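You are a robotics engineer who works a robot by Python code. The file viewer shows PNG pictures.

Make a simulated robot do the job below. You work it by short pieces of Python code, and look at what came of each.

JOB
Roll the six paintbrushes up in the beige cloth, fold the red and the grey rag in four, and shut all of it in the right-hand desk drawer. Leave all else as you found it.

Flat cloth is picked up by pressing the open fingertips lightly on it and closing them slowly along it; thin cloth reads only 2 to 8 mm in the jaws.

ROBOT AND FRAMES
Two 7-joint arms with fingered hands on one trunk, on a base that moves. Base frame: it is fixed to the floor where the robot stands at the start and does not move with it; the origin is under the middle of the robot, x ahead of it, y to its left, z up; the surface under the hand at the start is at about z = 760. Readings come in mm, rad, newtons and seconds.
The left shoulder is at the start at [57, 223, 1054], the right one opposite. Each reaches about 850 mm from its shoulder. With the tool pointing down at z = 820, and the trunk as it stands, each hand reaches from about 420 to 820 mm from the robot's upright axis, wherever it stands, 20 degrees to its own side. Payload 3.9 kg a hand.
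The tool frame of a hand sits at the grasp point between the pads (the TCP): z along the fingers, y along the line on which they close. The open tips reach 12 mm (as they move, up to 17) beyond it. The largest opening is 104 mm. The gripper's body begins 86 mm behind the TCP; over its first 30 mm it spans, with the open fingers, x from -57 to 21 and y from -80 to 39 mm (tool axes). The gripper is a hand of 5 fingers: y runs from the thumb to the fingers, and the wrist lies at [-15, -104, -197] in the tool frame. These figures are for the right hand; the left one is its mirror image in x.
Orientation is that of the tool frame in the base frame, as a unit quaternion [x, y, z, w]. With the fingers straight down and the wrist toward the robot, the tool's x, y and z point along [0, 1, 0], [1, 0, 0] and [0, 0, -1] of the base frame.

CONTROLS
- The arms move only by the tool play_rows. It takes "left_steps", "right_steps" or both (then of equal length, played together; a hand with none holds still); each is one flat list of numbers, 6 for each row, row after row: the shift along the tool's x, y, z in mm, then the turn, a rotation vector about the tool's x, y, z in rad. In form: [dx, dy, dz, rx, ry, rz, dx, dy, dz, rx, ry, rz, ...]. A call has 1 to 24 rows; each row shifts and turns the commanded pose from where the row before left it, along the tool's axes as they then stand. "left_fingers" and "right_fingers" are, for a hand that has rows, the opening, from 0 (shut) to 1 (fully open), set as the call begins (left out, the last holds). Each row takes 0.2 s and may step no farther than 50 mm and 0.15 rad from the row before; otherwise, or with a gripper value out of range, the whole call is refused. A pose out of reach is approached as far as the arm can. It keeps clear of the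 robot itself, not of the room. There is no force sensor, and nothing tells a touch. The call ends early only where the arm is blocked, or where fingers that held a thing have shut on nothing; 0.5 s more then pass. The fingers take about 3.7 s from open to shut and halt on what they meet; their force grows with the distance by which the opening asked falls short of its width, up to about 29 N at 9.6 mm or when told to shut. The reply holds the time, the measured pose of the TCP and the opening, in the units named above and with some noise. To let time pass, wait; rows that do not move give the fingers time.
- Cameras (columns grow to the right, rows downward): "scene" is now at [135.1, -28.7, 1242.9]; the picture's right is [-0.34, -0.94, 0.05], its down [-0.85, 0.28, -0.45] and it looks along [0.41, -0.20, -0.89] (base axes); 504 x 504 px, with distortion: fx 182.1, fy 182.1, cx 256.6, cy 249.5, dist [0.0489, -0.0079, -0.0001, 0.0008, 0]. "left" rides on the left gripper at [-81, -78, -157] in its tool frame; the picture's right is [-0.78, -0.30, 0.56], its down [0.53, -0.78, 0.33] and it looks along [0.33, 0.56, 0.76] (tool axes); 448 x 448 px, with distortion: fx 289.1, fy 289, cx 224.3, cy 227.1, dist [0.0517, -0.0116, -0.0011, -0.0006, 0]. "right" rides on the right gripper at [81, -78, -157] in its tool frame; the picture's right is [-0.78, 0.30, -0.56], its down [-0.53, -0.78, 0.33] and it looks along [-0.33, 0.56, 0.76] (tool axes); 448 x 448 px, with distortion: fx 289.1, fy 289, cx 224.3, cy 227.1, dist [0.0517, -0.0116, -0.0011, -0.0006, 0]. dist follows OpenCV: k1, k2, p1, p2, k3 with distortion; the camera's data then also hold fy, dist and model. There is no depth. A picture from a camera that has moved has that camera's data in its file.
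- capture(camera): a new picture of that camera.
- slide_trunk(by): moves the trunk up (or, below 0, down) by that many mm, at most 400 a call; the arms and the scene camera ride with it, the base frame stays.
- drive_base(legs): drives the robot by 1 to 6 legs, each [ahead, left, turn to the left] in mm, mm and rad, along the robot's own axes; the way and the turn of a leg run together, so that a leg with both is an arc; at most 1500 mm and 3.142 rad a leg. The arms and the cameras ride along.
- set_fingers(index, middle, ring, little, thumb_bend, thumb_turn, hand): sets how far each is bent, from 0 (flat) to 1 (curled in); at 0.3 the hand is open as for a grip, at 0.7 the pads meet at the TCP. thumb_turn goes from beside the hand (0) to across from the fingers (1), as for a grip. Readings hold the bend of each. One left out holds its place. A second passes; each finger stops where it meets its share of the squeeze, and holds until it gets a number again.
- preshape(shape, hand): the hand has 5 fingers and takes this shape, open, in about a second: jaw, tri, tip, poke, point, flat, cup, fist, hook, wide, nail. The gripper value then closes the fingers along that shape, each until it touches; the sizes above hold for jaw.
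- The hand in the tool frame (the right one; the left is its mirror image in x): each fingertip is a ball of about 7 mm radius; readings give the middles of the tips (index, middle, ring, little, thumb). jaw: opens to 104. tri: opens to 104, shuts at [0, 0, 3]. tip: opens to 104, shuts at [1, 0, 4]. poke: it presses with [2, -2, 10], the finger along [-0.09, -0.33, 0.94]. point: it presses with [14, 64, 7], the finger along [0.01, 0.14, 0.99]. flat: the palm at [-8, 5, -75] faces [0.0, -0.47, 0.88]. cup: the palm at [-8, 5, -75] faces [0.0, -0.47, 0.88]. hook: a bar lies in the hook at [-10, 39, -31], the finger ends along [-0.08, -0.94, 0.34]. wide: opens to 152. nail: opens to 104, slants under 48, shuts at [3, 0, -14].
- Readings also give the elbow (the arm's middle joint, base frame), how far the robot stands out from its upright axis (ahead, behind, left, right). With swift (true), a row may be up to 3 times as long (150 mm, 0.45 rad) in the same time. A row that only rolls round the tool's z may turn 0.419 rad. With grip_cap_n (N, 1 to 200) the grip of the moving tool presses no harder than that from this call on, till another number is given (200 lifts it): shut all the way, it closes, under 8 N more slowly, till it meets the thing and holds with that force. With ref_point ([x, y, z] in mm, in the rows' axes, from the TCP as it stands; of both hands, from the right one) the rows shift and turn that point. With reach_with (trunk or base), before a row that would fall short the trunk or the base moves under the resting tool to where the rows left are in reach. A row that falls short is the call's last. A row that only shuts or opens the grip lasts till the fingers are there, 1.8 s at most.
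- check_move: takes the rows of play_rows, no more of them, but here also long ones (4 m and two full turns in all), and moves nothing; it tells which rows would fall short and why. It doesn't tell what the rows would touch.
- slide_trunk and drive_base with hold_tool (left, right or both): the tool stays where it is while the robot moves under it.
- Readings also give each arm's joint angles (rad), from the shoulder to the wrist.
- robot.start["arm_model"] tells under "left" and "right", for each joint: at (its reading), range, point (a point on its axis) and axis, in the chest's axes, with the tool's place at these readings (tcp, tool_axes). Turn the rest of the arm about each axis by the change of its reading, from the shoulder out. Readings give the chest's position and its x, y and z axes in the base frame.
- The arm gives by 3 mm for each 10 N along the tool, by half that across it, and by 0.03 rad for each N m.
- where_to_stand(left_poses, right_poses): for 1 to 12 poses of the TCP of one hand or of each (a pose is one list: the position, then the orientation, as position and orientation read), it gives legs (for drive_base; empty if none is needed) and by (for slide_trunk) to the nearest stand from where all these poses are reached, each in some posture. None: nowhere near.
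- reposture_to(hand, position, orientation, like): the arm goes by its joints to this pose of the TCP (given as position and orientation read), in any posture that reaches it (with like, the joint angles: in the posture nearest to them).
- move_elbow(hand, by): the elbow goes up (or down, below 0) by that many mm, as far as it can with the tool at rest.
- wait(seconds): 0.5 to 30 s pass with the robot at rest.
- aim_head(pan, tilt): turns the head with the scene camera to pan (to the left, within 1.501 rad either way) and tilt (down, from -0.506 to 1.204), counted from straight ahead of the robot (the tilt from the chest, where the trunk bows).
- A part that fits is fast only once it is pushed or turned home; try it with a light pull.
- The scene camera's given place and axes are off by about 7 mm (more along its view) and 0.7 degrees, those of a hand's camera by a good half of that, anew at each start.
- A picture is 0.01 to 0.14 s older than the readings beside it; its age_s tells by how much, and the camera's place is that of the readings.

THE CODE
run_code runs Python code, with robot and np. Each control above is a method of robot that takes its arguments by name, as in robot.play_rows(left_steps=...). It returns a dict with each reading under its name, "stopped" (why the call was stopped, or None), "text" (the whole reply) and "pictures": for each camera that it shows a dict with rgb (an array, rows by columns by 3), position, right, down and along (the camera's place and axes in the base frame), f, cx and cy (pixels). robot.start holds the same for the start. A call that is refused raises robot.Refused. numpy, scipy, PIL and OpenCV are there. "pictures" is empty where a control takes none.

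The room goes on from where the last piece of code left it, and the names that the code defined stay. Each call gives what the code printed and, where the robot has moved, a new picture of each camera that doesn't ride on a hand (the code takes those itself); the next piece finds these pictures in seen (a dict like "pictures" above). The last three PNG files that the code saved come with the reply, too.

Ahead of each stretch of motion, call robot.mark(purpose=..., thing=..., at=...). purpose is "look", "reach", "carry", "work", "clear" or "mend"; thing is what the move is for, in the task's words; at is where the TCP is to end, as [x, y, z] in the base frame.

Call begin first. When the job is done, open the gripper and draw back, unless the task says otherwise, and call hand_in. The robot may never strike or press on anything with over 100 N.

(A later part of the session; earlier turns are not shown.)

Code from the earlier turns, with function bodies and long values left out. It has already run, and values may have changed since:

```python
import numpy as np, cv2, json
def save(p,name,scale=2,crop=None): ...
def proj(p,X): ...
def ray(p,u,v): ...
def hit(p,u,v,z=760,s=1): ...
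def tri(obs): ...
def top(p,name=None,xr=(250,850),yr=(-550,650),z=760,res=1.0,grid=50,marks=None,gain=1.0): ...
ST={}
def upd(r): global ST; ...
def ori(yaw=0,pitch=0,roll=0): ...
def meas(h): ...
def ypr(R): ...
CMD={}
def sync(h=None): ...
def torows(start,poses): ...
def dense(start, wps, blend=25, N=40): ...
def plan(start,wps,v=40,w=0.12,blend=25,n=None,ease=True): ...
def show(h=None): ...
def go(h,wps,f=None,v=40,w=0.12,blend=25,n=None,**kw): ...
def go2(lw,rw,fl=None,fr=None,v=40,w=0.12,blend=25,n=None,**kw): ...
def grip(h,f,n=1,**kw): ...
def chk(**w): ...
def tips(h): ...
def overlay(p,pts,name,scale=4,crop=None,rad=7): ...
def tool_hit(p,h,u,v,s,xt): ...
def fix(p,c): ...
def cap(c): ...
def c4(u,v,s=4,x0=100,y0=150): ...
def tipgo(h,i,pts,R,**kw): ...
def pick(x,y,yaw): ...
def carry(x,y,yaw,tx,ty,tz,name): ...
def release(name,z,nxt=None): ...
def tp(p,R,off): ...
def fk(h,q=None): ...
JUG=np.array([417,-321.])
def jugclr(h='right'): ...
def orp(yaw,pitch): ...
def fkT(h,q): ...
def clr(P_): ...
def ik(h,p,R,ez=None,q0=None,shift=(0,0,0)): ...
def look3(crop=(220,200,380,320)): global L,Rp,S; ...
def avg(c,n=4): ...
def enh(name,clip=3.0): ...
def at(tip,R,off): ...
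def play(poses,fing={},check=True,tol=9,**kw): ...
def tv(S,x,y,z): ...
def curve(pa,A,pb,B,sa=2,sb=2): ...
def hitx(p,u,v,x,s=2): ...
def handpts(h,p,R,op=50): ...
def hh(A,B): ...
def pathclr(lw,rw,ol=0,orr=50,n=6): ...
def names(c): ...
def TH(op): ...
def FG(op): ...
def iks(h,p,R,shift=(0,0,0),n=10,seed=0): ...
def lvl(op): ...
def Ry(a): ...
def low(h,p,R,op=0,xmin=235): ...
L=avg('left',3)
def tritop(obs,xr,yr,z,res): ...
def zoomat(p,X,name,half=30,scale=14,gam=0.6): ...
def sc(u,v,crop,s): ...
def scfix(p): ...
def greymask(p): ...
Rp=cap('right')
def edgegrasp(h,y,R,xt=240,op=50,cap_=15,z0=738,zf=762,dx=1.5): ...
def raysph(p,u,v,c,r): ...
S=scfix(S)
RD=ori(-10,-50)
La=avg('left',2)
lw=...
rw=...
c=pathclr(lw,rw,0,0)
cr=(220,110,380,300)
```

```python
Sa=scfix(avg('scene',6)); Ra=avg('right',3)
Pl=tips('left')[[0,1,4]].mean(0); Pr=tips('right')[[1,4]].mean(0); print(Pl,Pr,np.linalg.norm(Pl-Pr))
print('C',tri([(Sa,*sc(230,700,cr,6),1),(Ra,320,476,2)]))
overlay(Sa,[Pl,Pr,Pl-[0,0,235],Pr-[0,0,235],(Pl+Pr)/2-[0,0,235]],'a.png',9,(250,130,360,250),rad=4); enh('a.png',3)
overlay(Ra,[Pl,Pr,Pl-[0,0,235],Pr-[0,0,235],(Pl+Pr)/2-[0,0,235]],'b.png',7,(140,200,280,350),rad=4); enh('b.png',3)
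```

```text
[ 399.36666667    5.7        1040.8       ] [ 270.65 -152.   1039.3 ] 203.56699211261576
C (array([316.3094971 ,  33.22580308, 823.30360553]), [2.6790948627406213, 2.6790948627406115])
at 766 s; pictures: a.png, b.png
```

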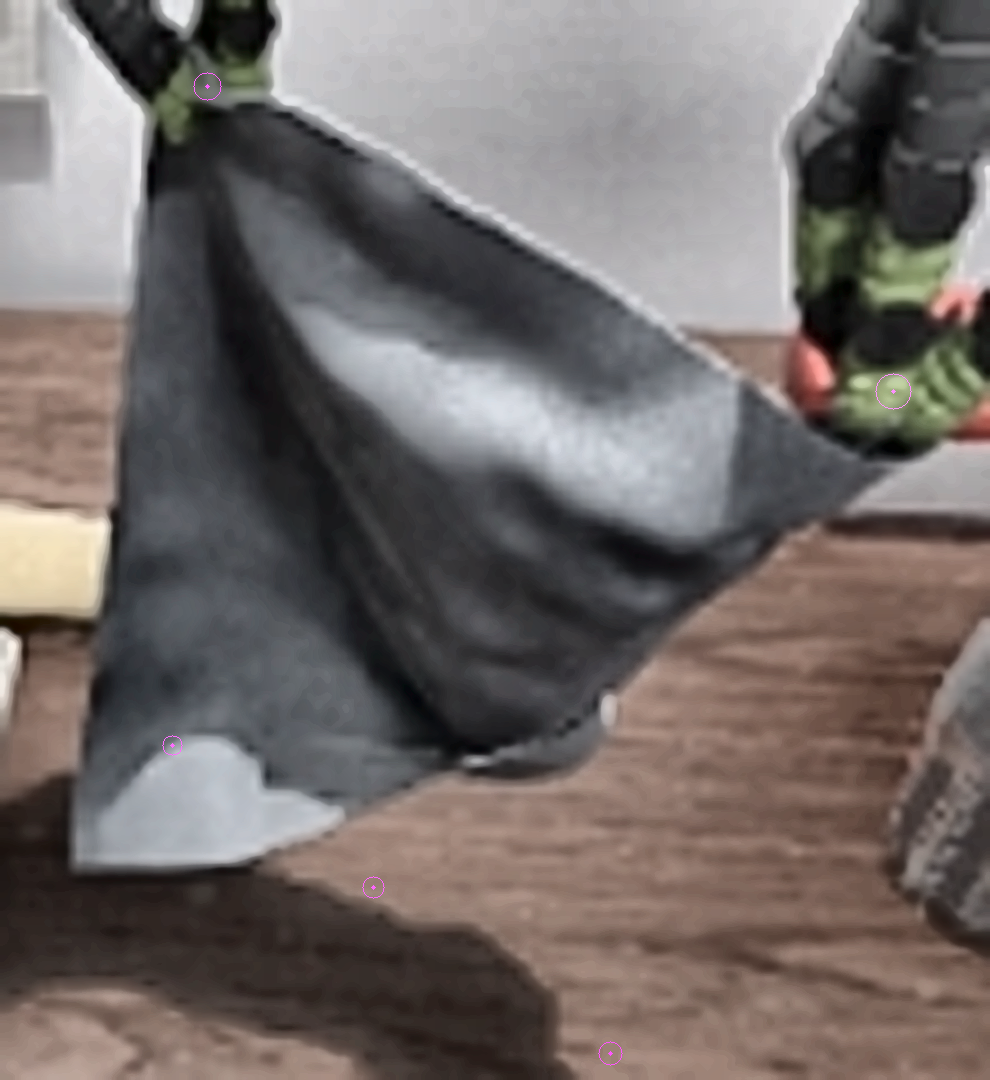

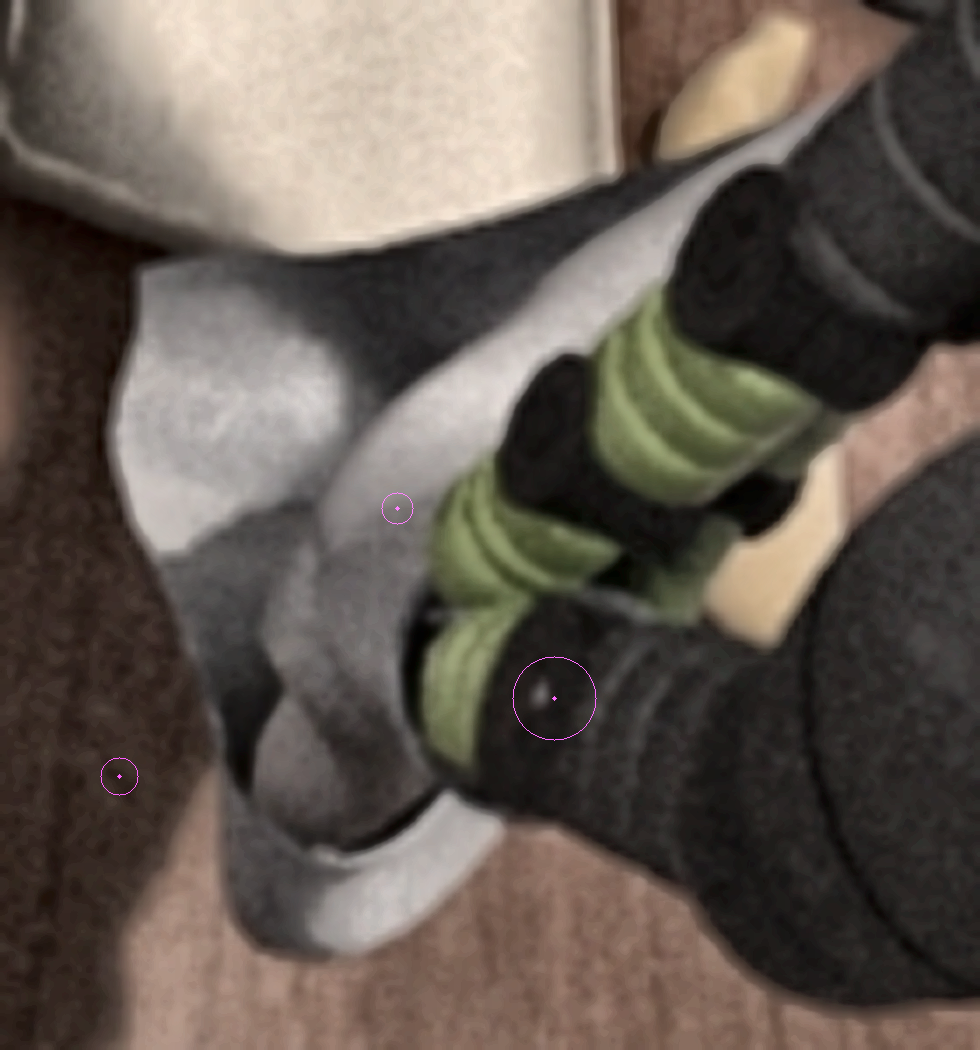

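```python
robot.mark(purpose='mend',thing='grey rag',at=[245,-158,785])
lw=[];rw=[]
for x,z,yl,pl,yr,pr in [(420,1045,-35,-20,55,-14),(490,1035,-25,-22,40,-15),(470,985,-25,-22,40,-15),(380,905,-22,-28,40,-15),(300,835,-18,-36,40,-15),(250,795,-15,-42,40,-15)]:
    lw.append((np.array([x,50,z+0.]),ori(yl,pl))); rw.append((np.array([x,-158,z+0.]),ori(yr,pr)))
lw[0]=(np.array([450,35,1045.]),lw[0][1]); rw[0]=(np.array([390,-160,1045.]),rw[0][1])
c=pathclr(lw,rw,0,0); print(c); assert min(c)>20
for h,w in (('left',lw),('right',rw)):
    q=None
    for p,R in w:
        q,e,P_=ik(h,p,R,q0=q); print(h,p,round(e,1),clr(P_),q.round(2))
chk(left=lw,right=rw)
```

```text
[129, 134, 139, 140, 143, 142, 142, 144, 147, 150, 150, 150, 150, 150, 150, 151, 151, 151, 150, 150, 150, 149, 149, 149, 149, 148, 148, 148, 148, 148]
left [ 450.   35. 1045.] 0.0 379 [ 2.56  0.28 -2.56  1.3  -0.24  0.33  2.72]
left [ 490.   50. 1035.] 10.7 376 [ 2.47  0.25 -2.56  1.18 -0.46  0.29  2.99]
left [470.  50. 985.] 22.3 366 [ 2.43  0.31 -2.56  1.31 -0.52  0.17  2.99]
left [380.  50. 905.] 0.0 359 [ 2.44  0.44 -2.56  1.91  0.17 -0.55  2.25]
left [300.  50. 835.] 0.0 395 [ 2.2   0.5  -2.54  2.22 -0.13 -1.14  2.34]
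left [250.  50. 795.] 0.0 424 [ 1.96  0.46 -2.56  2.3  -0.31 -1.53  2.34]
right [ 390. -160. 1045.] 0.0 158 [ 2.17  0.68 -1.73  1.32  2.17 -0.92 -0.4 ]
right [ 490. -158. 1035.] 0.0 143 [ 2.12  0.44 -1.79  0.92  2.11 -0.84 -0.31]
right [ 470. -158.  985.] 0.0 94 [ 2.09  0.54 -1.86  1.15  2.04 -0.7  -0.2 ]
right [ 380. -158.  905.] 0.0 51 [ 2.11  0.76 -2.    1.67  1.58 -0.48  0.29]
right [ 300. -158.  835.] 0.0 102 [ 1.89  0.94 -1.89  2.    1.   -0.54  0.72]
right [ 250. -158.  795.] 0.0 149 [ 1.72  1.02 -1.84  2.16  0.7  -0.6   0.9 ]
left hand would fall short: row 2, 3, 4, 5, 6 (row 2: joint 3, 7 at its end (1 is at the shoulder); short by 5.0 mm and 0.035 rad; another posture of the arm reaches the last pose; with reach_with the robot looks for a place from which the rows are in reach)
left fingertips at the last pose, as now bent (base frame): [[252.0, 39.0, 795.0], [257.0, 56.0, 793.0], [210.0, 85.0, 842.0], [210.0, 98.0, 844.0], [245.0, 50.0, 786.0]]
right fingertips at the last pose, as now bent (base frame): [[246.0, -150.0, 792.0], [256.0, -159.0, 791.0], [248.0, -189.0, 858.0], [255.0, -199.0, 863.0], [242.0, -161.0, 789.0]]
at 766 s; pictures: scene
```

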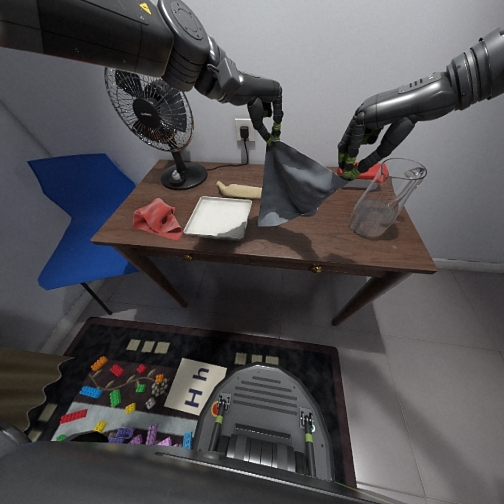

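```python
p0,R0_=CMD['left']
for pit in (-20,-5,10):
    q=np.array(ST['left_joint angles']); out=[]
    for pp in np.linspace(-20,pit,6): q,e,P_=ik('left',p0,ori(-50,pp),q0=q)
    print('pitch',pit,q.round(2),P_[3].round())
    for ez in range(int(P_[3][2])-15,1020,-30):
        for k in range(3): q,e,P_=ik('left',p0,ori(-50,pit),ez=ez,q0=q)
        print('   ',ez,round(e,1),q.round(2),P_[3].round())
```

```text
pitch -20 [ 2.6   0.31 -2.55  1.4   0.16  0.43  2.19] [  43.  275. 1267.]
    1252 0.0 [ 2.55  0.38 -2.43  1.4  -0.13  0.43  2.41] [  50.  294. 1252.]
    1222 0.0 [ 2.44  0.47 -2.21  1.4  -0.58  0.48  2.73] [  61.  320. 1222.]
    1192 0.0 [ 2.32  0.53 -2.    1.4  -0.89  0.56  2.92] [  72.  336. 1192.]
    1162 0.3 [ 2.24  0.56 -1.87  1.4  -1.04  0.63  2.99] [  79.  342. 1172.]
    1132 1.2 [ 2.23  0.56 -1.85  1.39 -1.05  0.64  2.99] [  80.  343. 1169.]
    1102 2.2 [ 2.22  0.56 -1.83  1.39 -1.06  0.65  2.99] [  81.  343. 1166.]
    1072 3.2 [ 2.2   0.56 -1.81  1.38 -1.08  0.66  2.99] [  83.  344. 1162.]
    1042 4.2 [ 2.19  0.57 -1.78  1.38 -1.09  0.68  2.99] [  84.  344. 1159.]
pitch -5 [ 2.56  0.17 -2.56  1.15 -0.1   0.76  2.51] [  58.  229. 1266.]
    1251 0.0 [ 2.5   0.24 -2.39  1.15 -0.35  0.78  2.65] [  67.  250. 1251.]
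    1221 0.0 [ 2.39  0.33 -2.12  1.15 -0.7   0.86  2.83] [  82.  276. 1221.]
    1191 0.0 [ 2.27  0.38 -1.88  1.15 -0.96  0.96  2.95] [  95.  290. 1191.]
    1161 0.4 [ 2.19  0.4  -1.73  1.14 -1.11  1.03  2.99] [ 103.  294. 1171.]
    1131 1.3 [ 2.18  0.4  -1.7   1.14 -1.13  1.04  2.99] [ 105.  294. 1167.]
    1101 2.4 [ 2.16  0.4  -1.67  1.13 -1.15  1.06  2.99] [ 107.  294. 1163.]
    1071 3.6 [ 2.14  0.4  -1.64  1.13 -1.18  1.07  2.99] [ 109.  294. 1158.]
    1041 5.0 [ 2.12  0.4  -1.59  1.12 -1.21  1.1   2.99] [ 111.  294. 1152.]
pitch 10 [ 2.44  0.   -2.56  0.78 -0.21  1.16  2.62] [  85.  176. 1238.]
    1223 0.0 [ 2.38  0.08 -2.29  0.78 -0.52  1.2   2.73] [  96.  197. 1223.]
    1193 0.0 [ 2.25  0.15 -1.91  0.78 -0.92  1.3   2.85] [ 112.  217. 1193.]
    1163 0.0 [ 2.13  0.17 -1.58  0.78 -1.23  1.41  2.91] [ 125.  222. 1163.]
    1133 0.0 [ 2.02  0.16 -1.26  0.78 -1.53  1.54  2.94] [ 135.  218. 1133.]
    1103 0.0 [ 1.9   0.1  -0.92  0.78 -1.85  1.67  2.92] [ 144.  202. 1103.]
    1073 0.0 [ 1.79 -0.03 -0.48  0.78 -2.3   1.84  2.83] [ 148.  166. 1073.]
    1043 0.3 [ 1.75 -0.21 -0.    0.78 -2.84  1.95  2.65] [ 142.  116. 1060.]
at 766 s; pictures: none, as the robot has not moved
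```

```python
lw=[];rw=[]
for x,z,yl,pl,yr,pr in [(420,1045,-48,-24,55,-14),(490,1030,-46,-28,40,-15),(470,985,-42,-32,40,-15),(380,905,-30,-34,40,-15),(300,835,-20,-38,40,-15),(250,795,-15,-42,40,-15)]:
    lw.append((np.array([x,50,z+0.]),ori(yl,pl))); rw.append((np.array([x,-157,z+0.]),ori(yr,pr)))
lw[0]=(np.array([450,35,1045.]),lw[0][1]); rw[0]=(np.array([390,-159,1045.]),rw[0][1])
c=pathclr(lw,rw,0,0); assert min(c)>20
ro=plan(CMD['left'],lw,18,0.1,20); print(len(ro))
for k in (24,):
    print(robot.check_move(left_steps=torows(CMD['left'],plan(CMD['left'],lw,18,0.1,20,24)))['text'])
```

```text
26
every row is in reach
left fingertips at the last pose, as now bent (base frame): [[252.0, 39.0, 795.0], [257.0, 56.0, 793.0], [210.0, 86.0, 842.0], [210.0, 98.0, 844.0], [244.0, 50.0, 786.0]]
at 770 s; pictures: scene
```

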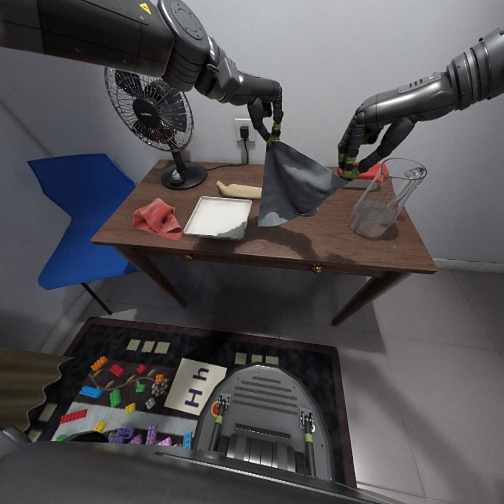

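```python
go2(lw[:2],rw[:2],v=18,w=0.1,blend=20)
show()
cr=(220,110,380,270); look3(cr); enh('b.png',2); enh('c.png',2)
```

```text
left [ 489.    50.5 1030.8] [-45.9 -28.1   0.1] err [-1.   0.5  0.8] open 0.0 elbow [87.0, 306.0, 1182.0] q [ 2.26  0.43 -2.26  1.07 -0.12  0.46  2.21]
right [ 489.1 -154.3 1030.3] [ 40.2 -15.1  -0.3] err [-0.9  2.7  0.3] open 0.0 elbow [103.0, -384.0, 1145.0] q [ 2.1   0.44 -1.8   0.93  2.1  -0.82 -0.3 ]
at 779 s; pictures: scene, a.png, b.png, c.png
```

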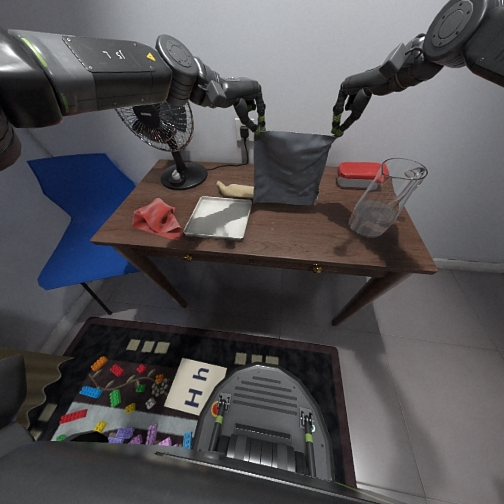

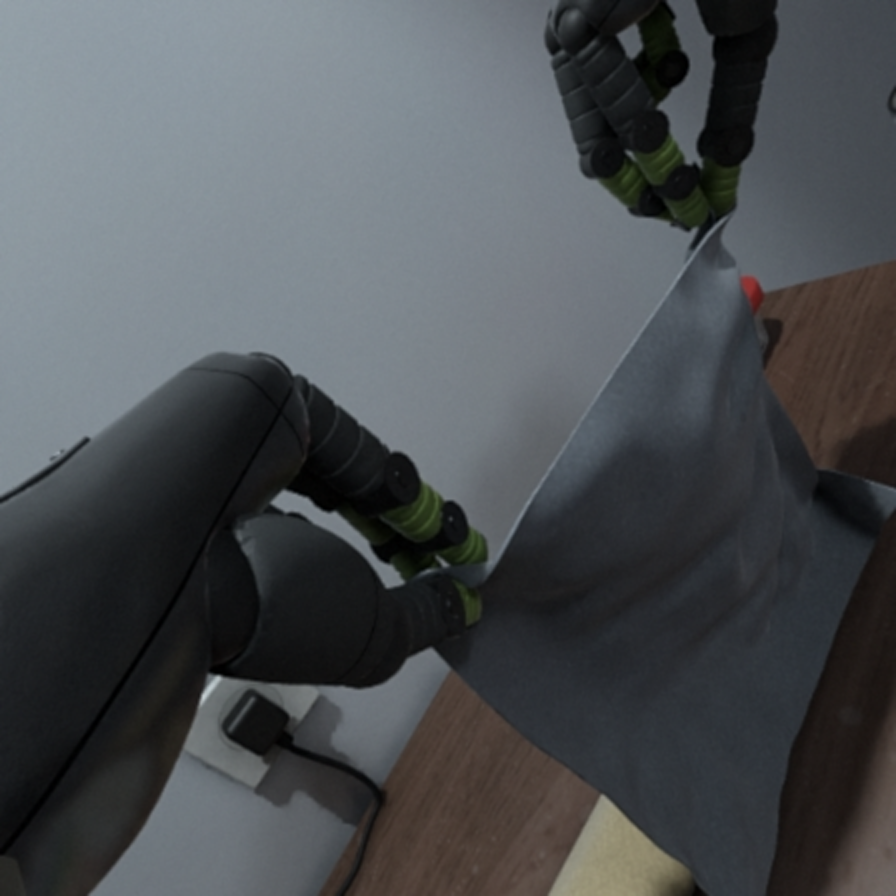

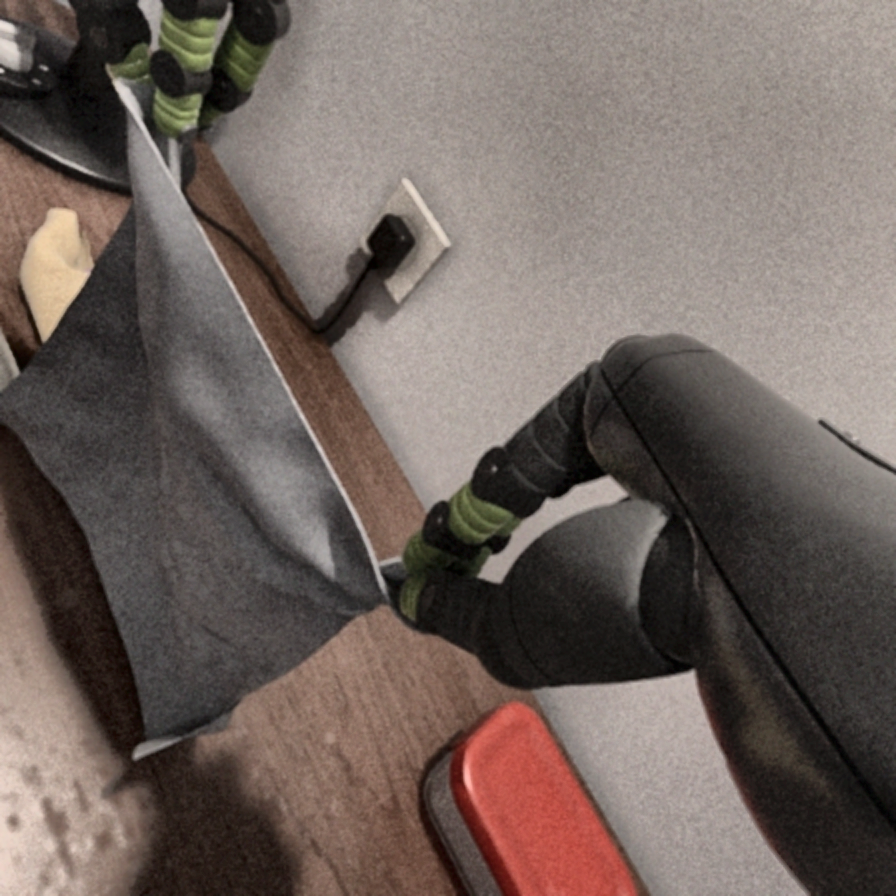

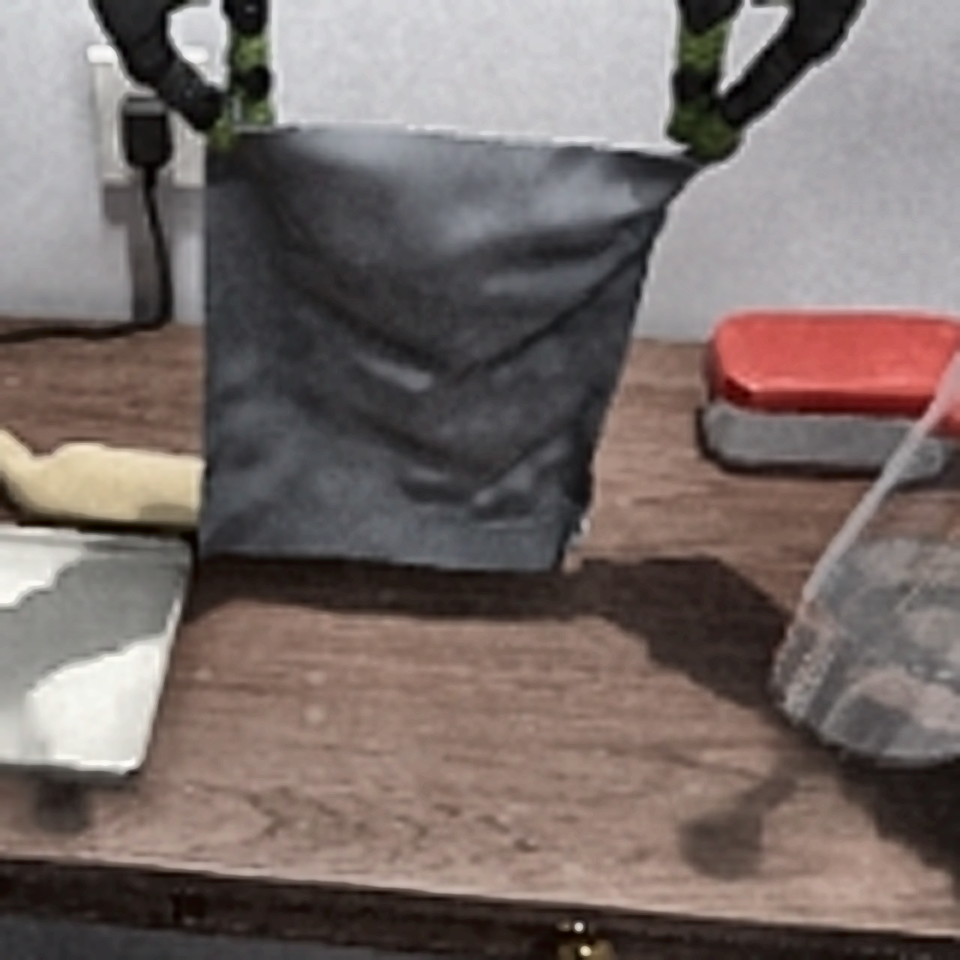

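```python
S=scfix(S)
Pl=tips('left')[[0,1,4]].mean(0); Pr=tips('right')[[1,4]].mean(0); print(Pl,Pr,np.linalg.norm(Pl-Pr))
C_=tri([(S,*sc(199,556,cr,6),1),(Rp,-3,415,2)]); A_=tri([(L,900,490,2),(Rp,132,757,2)]); print(C_,A_,np.linalg.norm(C_[0]-Pl),np.linalg.norm(A_[0]-Pr))
print(tri([(S,*sc(558,570,cr,6),1),(Rp,146,740,2)]))
def foldpath(ye,xr=243,d=211):
    P_=[(ye+38,1020,-65,-20,80,-8),(ye+15,992,-65,-20,82,-6),(ye-35,945,-65,-18,84,-4),(ye-85,898,-65,-15,85,-2),(ye-108,872,-65,-15,85,0),(ye-85,852,-66,-20,85,4),(ye-45,818,-68,-28,85,10),(ye-18,792,-70,-33,85,14),(ye-10,779,-70,-35,85,15)]
    return [(np.array([xr+d,y,z+0.]),ori(a,b)) for y,z,a,b,c,e in P_],[(np.array([xr,y,z-1.]),ori(c,e)) for y,z,a,b,c,e in P_]
lw,rw=foldpath(-78)
pre_l=[(np.array([480,5,1035.]),ori(-56,-24))]; pre_r=[(np.array([330,-140,1035.]),ori(65,-12))]
print(pathclr(pre_l+lw,pre_r+rw,0,0,n=3))
for h,w in (('left',pre_l+lw),('right',pre_r+rw)):
    q=None
    for p,R in w:
        q,e,P_=ik(h,p,R,q0=q,shift=(36,0,0)); A=handpts(h,p,R,0); dj=(np.hypot(np.maximum(np.linalg.norm(A[:,:2]-JUG,axis=1)-60,0),np.maximum(A[:,2]-978,0))-A[:,3]).min()
        print(h,p,round(e,1),clr(P_),round(dj),q.round(2),P_[3].round())
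```

```text
[ 489.86666667   50.16666667 1026.16666667] [ 488.75 -158.65 1024.55] 208.82591034958597
(array([470.40658846,  75.1009782 , 786.33880899]), [1.4553634265819306, 1.4553634265819055]) (array([ 457.88885713, -146.45594361,  833.49770726]), [3.721007210858964, 3.7210072108588683]) 241.90455938576903 193.91256718548973
(array([ 473.94015317, -144.18975384,  793.28391533]), [3.485705411662016, 3.4857054116620856])
[128, 136, 104, 51, 49, 47, 44, 42, 40, 38, 37, 36, 35, 34, 34, 36, 38, 41, 41, 41]
left [ 480.    5. 1035.] 0.0 371 262 [ 2.33  0.39 -2.25  1.14 -0.13  0.57  2.21] [ 125.  296. 1198.]
left [ 454.  -40. 1020.] 0.0 328 209 [ 2.29  0.3  -2.21  1.1  -0.13  0.68  2.17] [ 137.  269. 1195.]
left [454. -63. 992.] 0.0 295 179 [ 2.25  0.27 -2.21  1.12 -0.13  0.61  2.16] [ 146.  257. 1184.]
left [ 454. -113.  945.] 0.0 229 119 [ 2.17  0.14 -2.23  1.06 -0.14  0.53  2.19] [ 162.  215. 1164.]
left [ 454. -163.  898.] 0.0 164 67 [ 2.09 -0.03 -2.27  0.92 -0.14  0.52  2.24] [ 172.  162. 1137.]
left [ 454. -186.  872.] 0.0 136 46 [ 2.02 -0.09 -2.27  0.85 -0.15  0.5   2.23] [ 175.  141. 1116.]
left [ 454. -163.  852.] 0.0 168 70 [ 1.95  0.04 -2.17  0.97 -0.16  0.41  2.08] [ 183.  184. 1095.]
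left [ 454. -123.  818.] 0.0 224 115 [ 1.75  0.24 -1.94  1.06 -0.19  0.39  1.79] [ 181.  244. 1035.]
left [454. -96. 792.] 0.0 260 145 [ 1.6   0.32 -1.79  1.03 -0.17  0.47  1.59] [172. 269. 990.]
left [454. -88. 779.] 0.0 271 155 [ 1.54  0.33 -1.73  1.01 -0.16  0.5   1.52] [167. 274. 971.]
right [ 330. -140. 1035.] 0.0 164 127 [ 2.22  0.82 -1.71  1.66  2.18 -0.92 -0.36] [  73. -487. 1148.]
right [ 243.  -40. 1019.] 0.0 224 222 [ 2.24  0.65 -1.69  1.83  2.19 -0.88 -0.29] [ 102. -442. 1169.]
right [243. -63. 991.] 0.0 195 193 [ 2.2   0.7  -1.71  1.86  2.18 -0.91 -0.37] [  99. -455. 1154.]
right [ 243. -113.  944.] 0.0 143 140 [ 2.12  0.82 -1.75  1.91  2.16 -0.93 -0.51] [  82. -487. 1126.]
right [ 243. -163.  897.] 0.0 97 94 [ 2.05  0.94 -1.79  1.93  2.13 -0.95 -0.65] [  61. -513. 1100.]
right [ 243. -186.  871.] 0.0 81 80 [ 2.02  0.98 -1.83  1.93  2.1  -0.96 -0.7 ] [  53. -521. 1091.]
right [ 243. -163.  851.] 0.0 89 93 [ 2.02  0.88 -1.87  1.93  2.01 -0.92 -0.58] [  77. -500. 1097.]
right [ 243. -123.  817.] 0.0 110 112 [ 2.01  0.69 -1.94  1.9   1.88 -0.88 -0.41] [ 117. -454. 1103.]
right [243. -96. 791.] 0.0 117 133 [ 1.99  0.55 -1.98  1.85  1.81 -0.86 -0.3 ] [ 142. -417. 1102.]
right [243. -88. 778.] 0.0 117 140 [ 1.97  0.51 -1.99  1.83  1.78 -0.85 -0.27] [ 149. -405. 1098.]
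at 779 s; pictures: none, as the robot has not moved
```

```python
robot.mark(purpose='work',thing='grey rag',at=[243,-44,1030])
lw=[(np.array([462,15,1035.]),ori(-55,-25)),(np.array([418,-44,1032.]),ori(-65,-20))]
rw=[(np.array([315,-128,1035.]),ori(62,-12)),(np.array([207,-44,1031.]),ori(80,-8))]
c=pathclr(lw,rw,0,0); assert min(c)>20
pl=plan(CMD['left'],lw,18,0.1,30,18); pr=plan(CMD['right'],rw,18,0.1,30,18)
# keep the pinches the same distance apart all the way
for i in range(len(pl)):
    m=(pl[i][0]+pr[i][0])/2; d=pl[i][0]-pr[i][0]; d*= (208+3*(i+1)/len(pl))/np.linalg.norm(d); pl[i]=(m+d/2,pl[i][1]); pr[i]=(m-d/2,pr[i][1])
play({'left':pl,'right':pr})
r=upd(robot.drive_base(legs=[[36,0,0]])); print(r['stopped'], ST['robot x, y, heading']); sync(); show()
```

```text
None [-204.7, -39.1, 0.002]
left [ 452.8  -44.7 1034.1] [-65.1 -20.   -0.1] err [0. 0. 0.] open 0.0 elbow [131.0, 263.0, 1198.0] q [ 2.29  0.29 -2.2   1.07 -0.14  0.71  2.18]
right [ 242.7  -41.  1031.5] [80.1 -8.2 -0.1] err [0. 0. 0.] open 0.0 elbow [97.0, -442.0, 1171.0] q [ 2.23  0.64 -1.67  1.8   2.2  -0.9  -0.3 ]
at 785 s; pictures: scene
```

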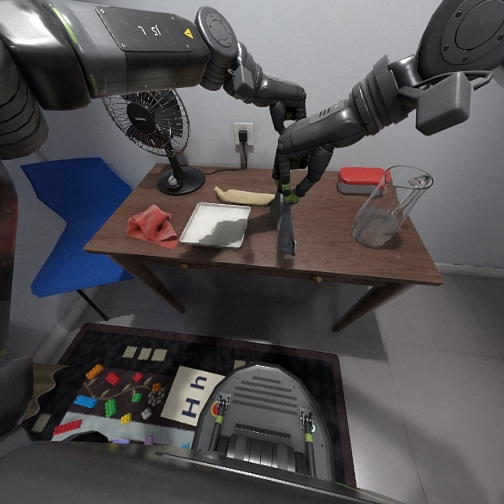

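```python
cr=(220,110,380,290); look3(cr); enh('b.png',2); enh('c.png',2)
print(ST['left_fingertips'],ST['right_fingertips'])
```

```text
[[-8.4, 2.5, 3.8], [9.7, 4.3, 6.4], [24.9, -3.9, -66.7], [36.2, -5.1, -70.1], [0.4, -9.8, 3.1]] [[6.2, 0.3, 3.5], [-7.2, 1.4, 5.2], [-25.1, -5.4, -66.0], [-37.6, -4.7, -70.9], [1.1, -10.3, 4.4]]
at 787 s; pictures: a.png, b.png, c.png
```

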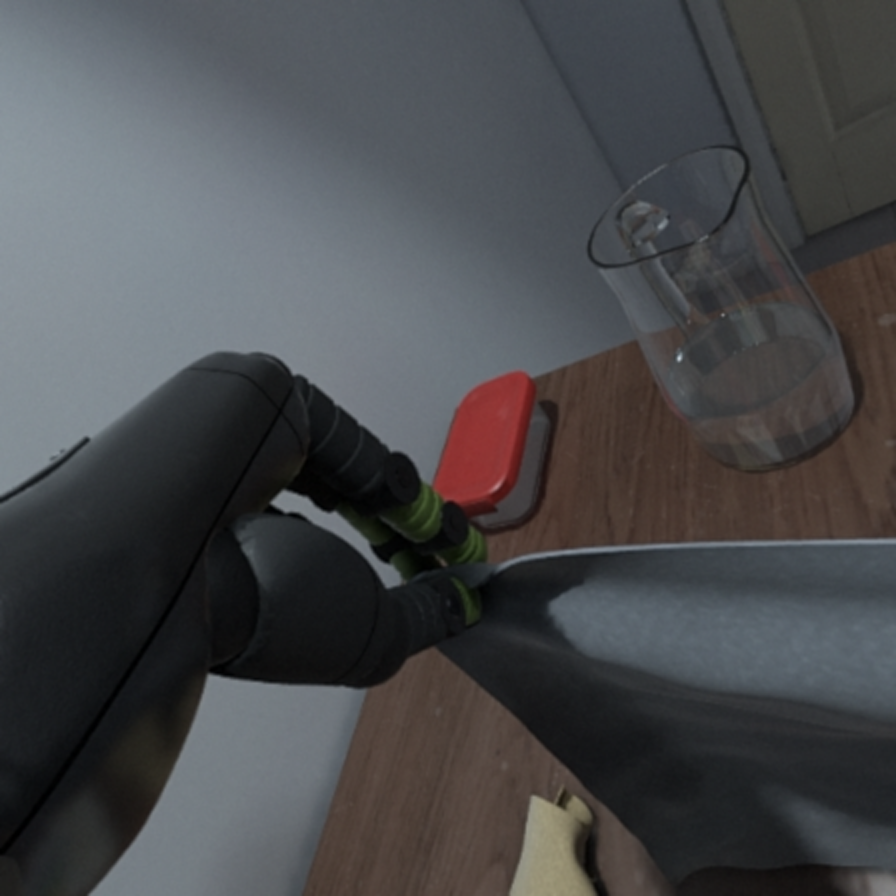

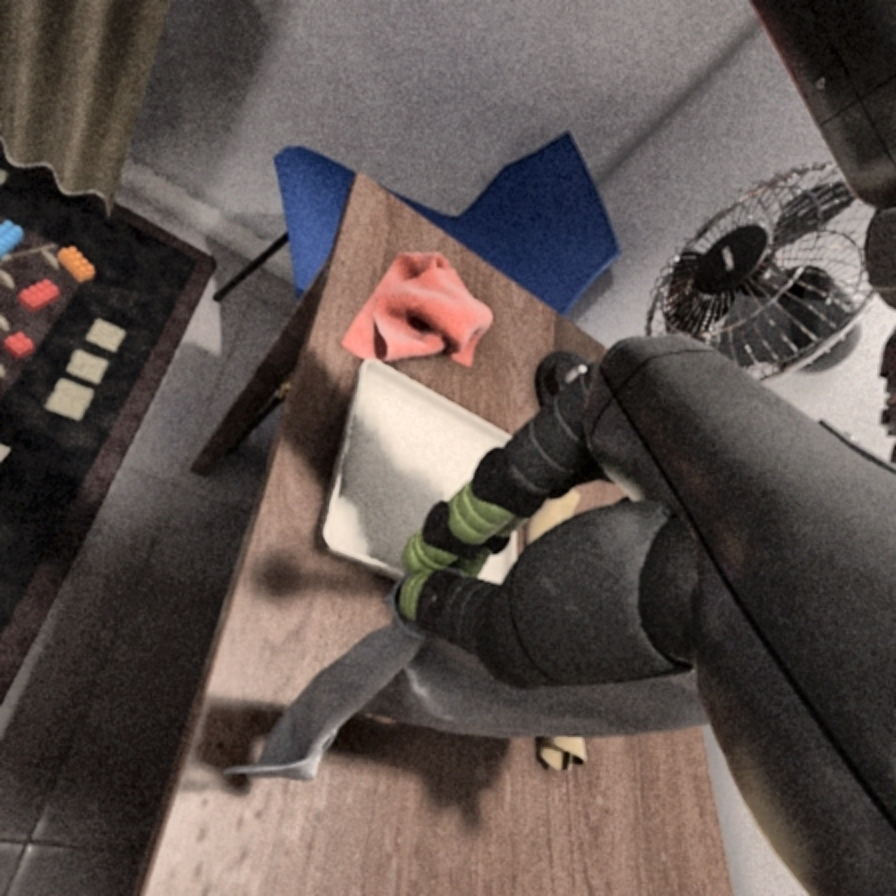

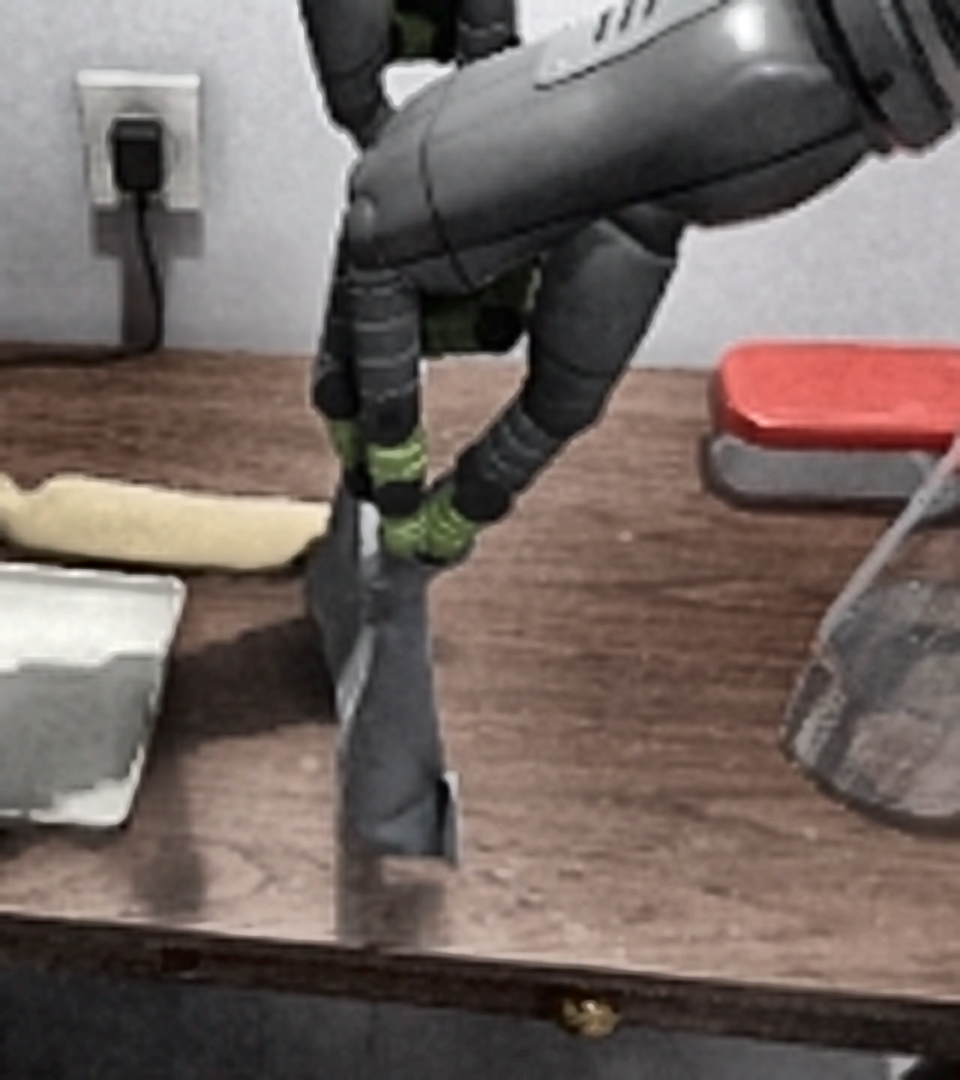

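```python
Sa=scfix(avg('scene',6)); Ra=avg('right',4)
save(Sa,'a.png',18,(262,195,310,262)); enh('a.png',3); save(Ra,'b.png',8,(95,290,235,410)); enh('b.png',3)
```

```text
at 788 s; pictures: a.png, b.png
```

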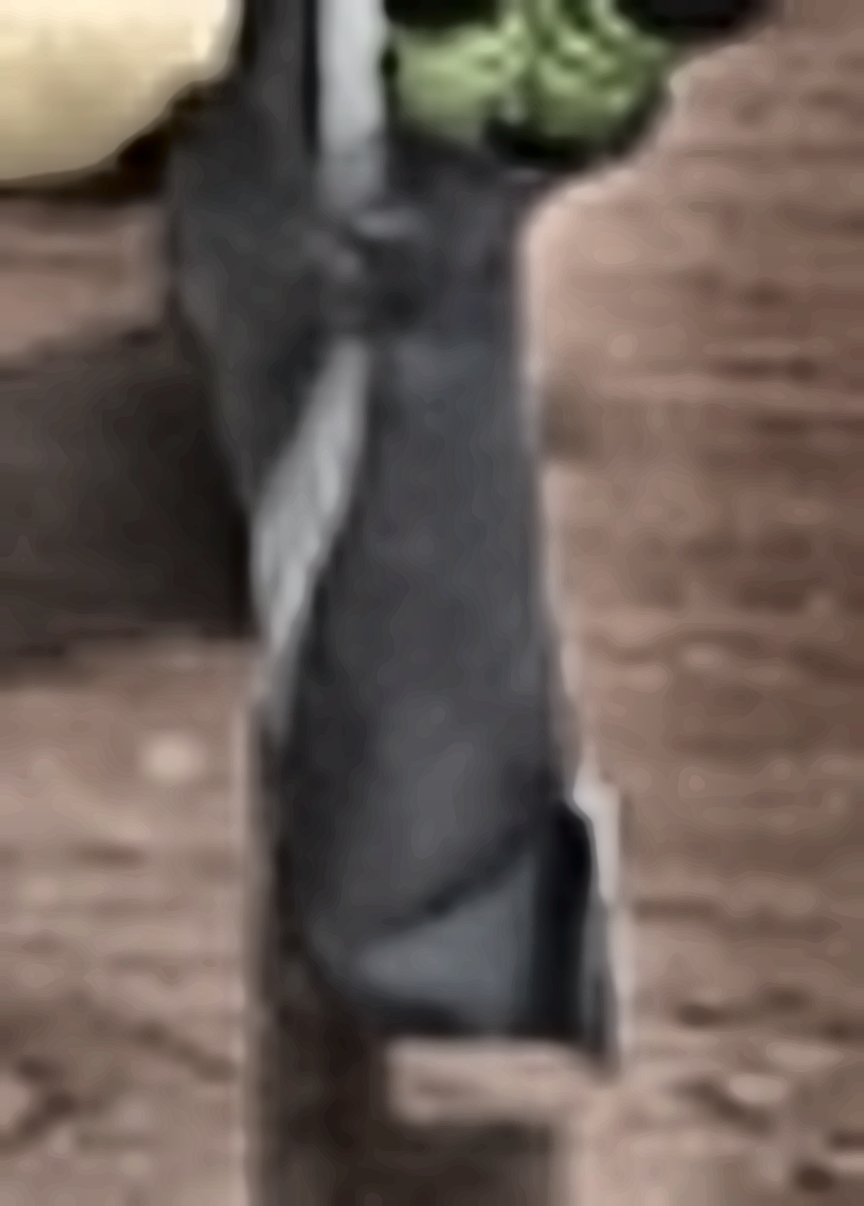

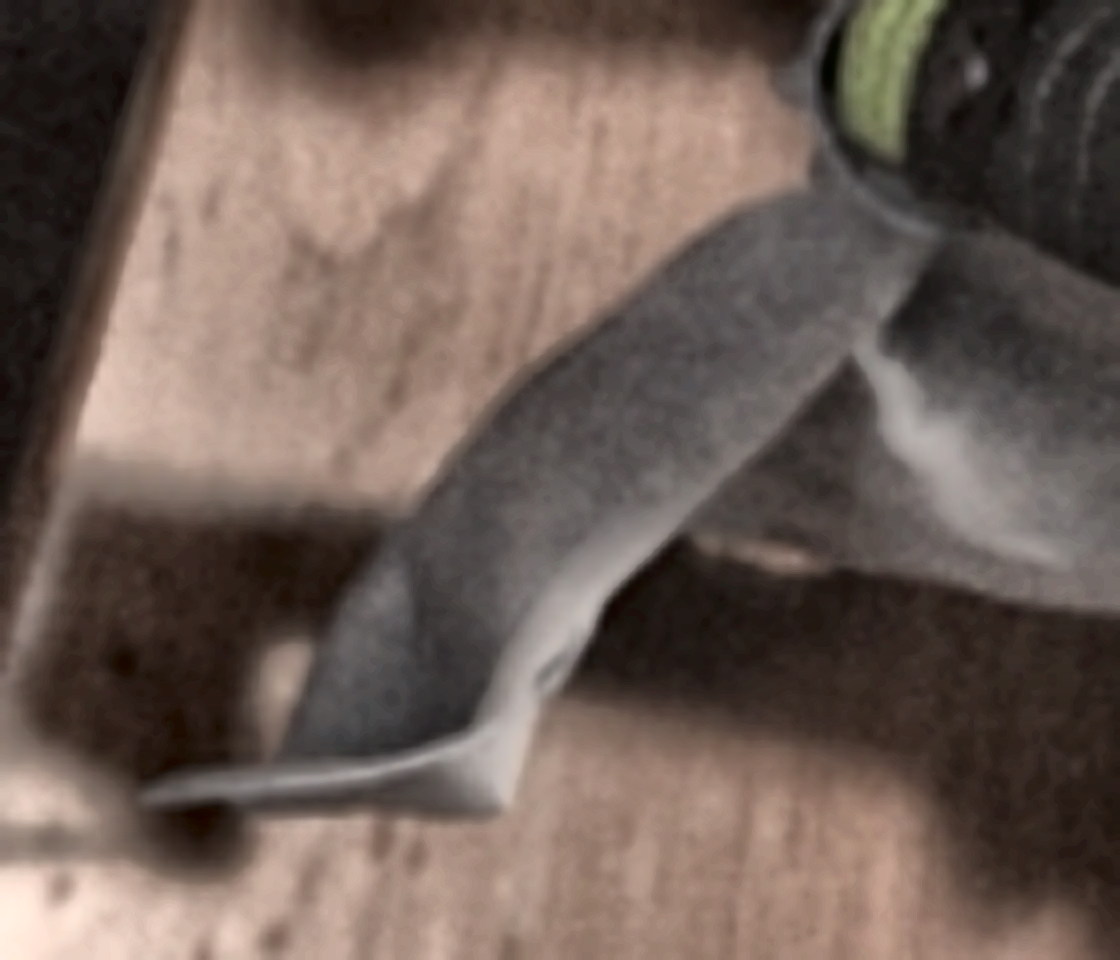

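```python
go2([(np.array([462,-88,1028.]),ori(-65,-20))],[(np.array([240,-88,1027.]),ori(60,-8))],v=12,w=0.08)
show()
cr=(240,110,380,290); look3(cr); enh('b.png',2); enh('c.png',2)
print(ST['left_fingertips'],ST['right_fingertips'])
```

```text
left [ 462.2  -87.4 1027.9] [-65.1 -20.   -0.1] err [ 0.2  0.6 -0.1] open 0.0 elbow [145.0, 229.0, 1185.0] q [ 2.23  0.19 -2.15  0.96 -0.2   0.7   2.24]
right [ 240.5  -88.4 1026.7] [60.4 -8.3  0.2] err [ 0.5 -0.4 -0.3] open 0.0 elbow [49.0, -480.0, 1192.0] q [ 2.41  0.78 -1.84  2.01  1.97 -0.79  0.15]
[[-8.4, 2.5, 3.8], [9.7, 4.3, 6.4], [24.9, -3.9, -66.7], [36.2, -5.1, -70.1], [0.4, -9.8, 3.1]] [[6.2, 0.3, 3.5], [-7.2, 1.4, 5.2], [-25.1, -5.4, -66.0], [-37.6, -4.7, -70.9], [1.1, -10.3, 4.4]]
at 791 s; pictures: scene, a.png, b.png, c.png
```

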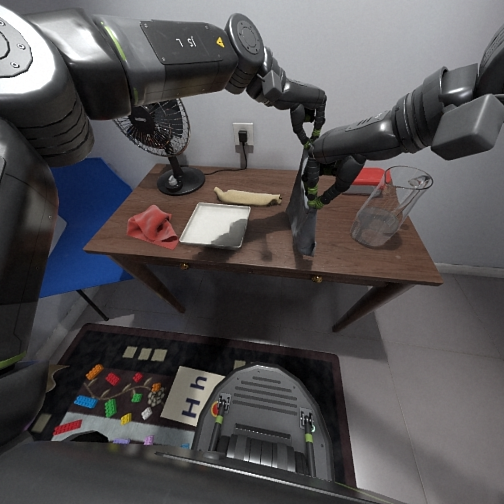

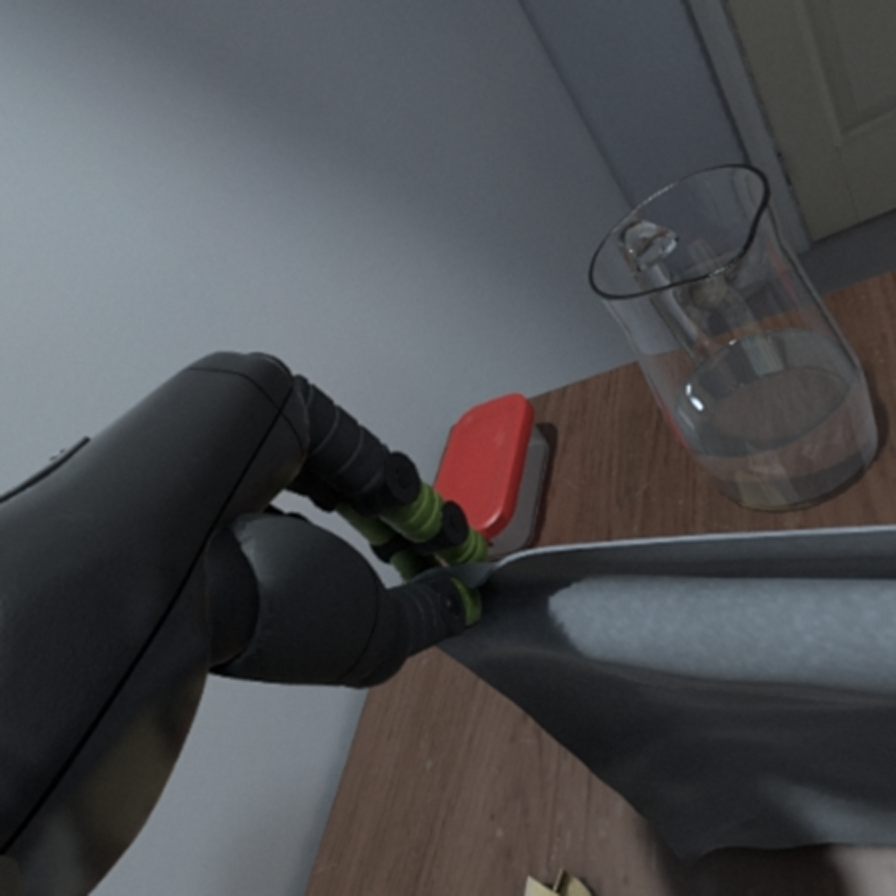

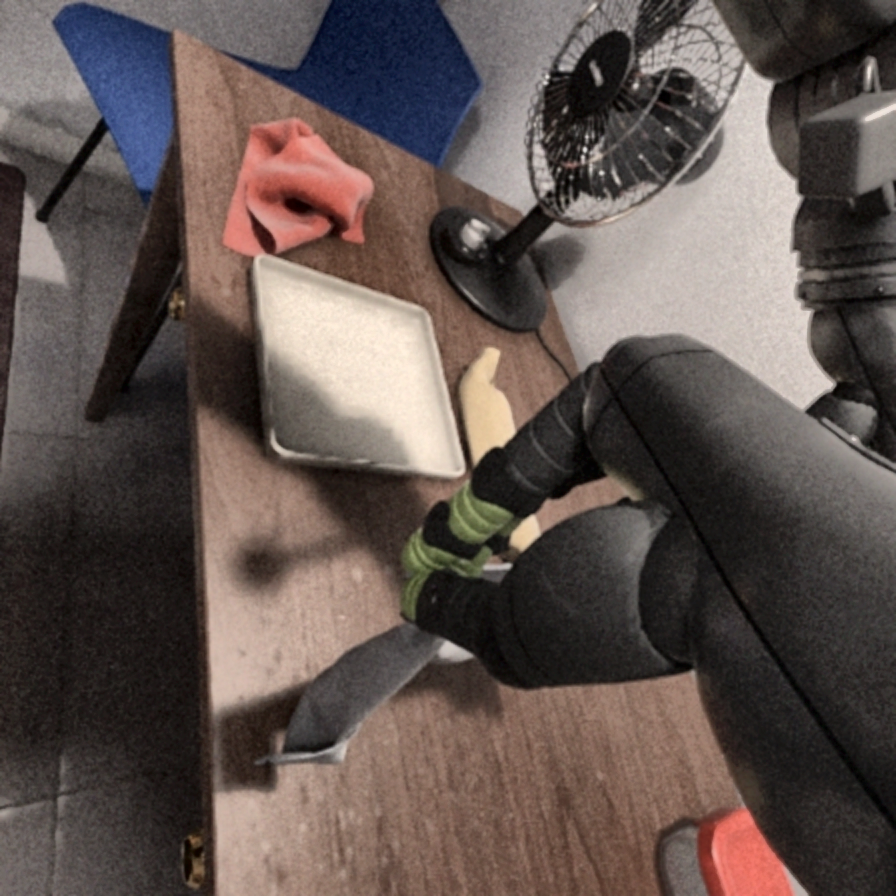

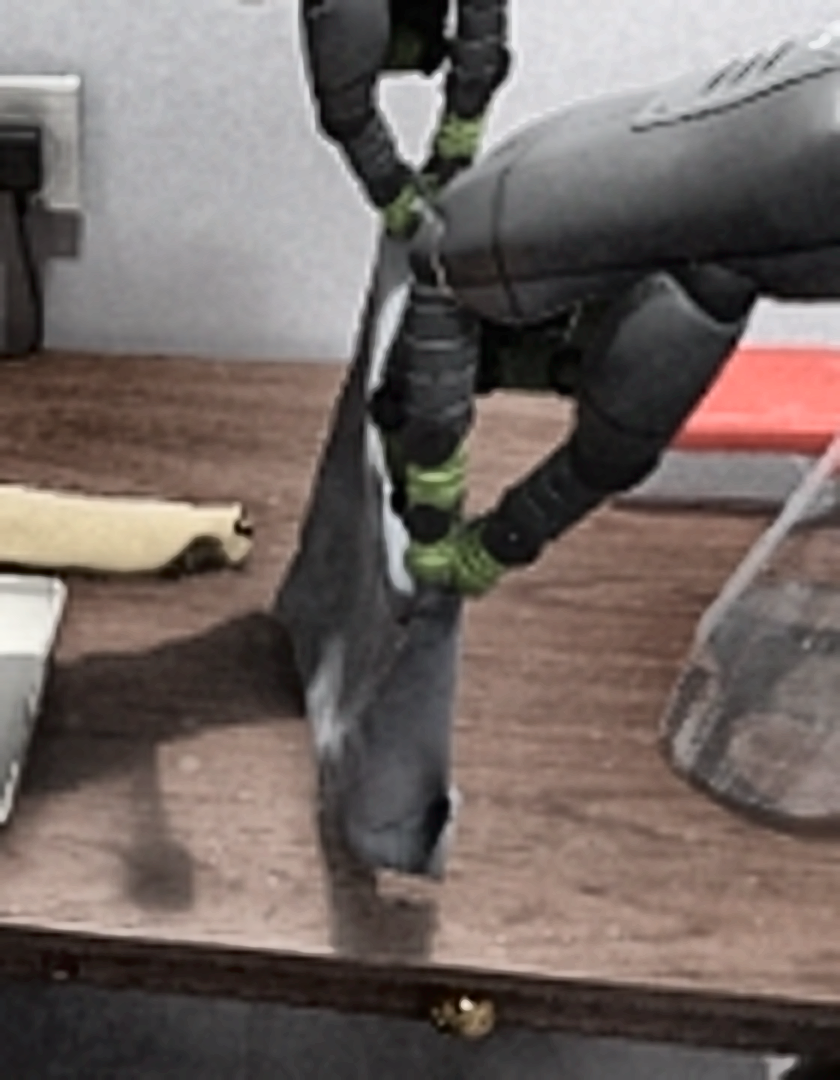

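```python
robot.mark(purpose='work',thing='grey rag',at=[238,50,880])
P_=[(-82,1008,-65,-20,60,-8),(-28,952,-67,-16,64,-8),(28,902,-70,-12,68,-8),(50,880,-72,-10,70,-8)]
lw=[(np.array([460,y,z+0.]),ori(a,b)) for y,z,a,b,c,e in P_]; rw=[(np.array([237,y,z-1.]),ori(c,e)) for y,z,a,b,c,e in P_]
c=pathclr(lw,rw,0,0); print(min(c)); assert min(c)>20
go2(lw,rw,v=12,w=0.08,blend=20)
show()
cr=(220,150,340,290); look3(cr); enh('b.png',2); enh('c.png',2)
```

```text
69
left [460.4  50.5 879.4] [-72.  -10.2   0. ] err [ 0.4  0.5 -0.6] open 0.0 elbow [153.0, 294.0, 1116.0] q [ 2.02  0.39 -2.18  0.97 -0.28  0.86  1.94]
right [237.8  49.4 878.5] [69.8 -7.8 -0.2] err [ 0.8 -0.6 -0.5] open 0.0 elbow [143.0, -355.0, 1165.0] q [ 2.17  0.34 -2.01  1.92  1.51 -0.43  0.48]
at 796 s; pictures: scene, a.png, b.png, c.png
```

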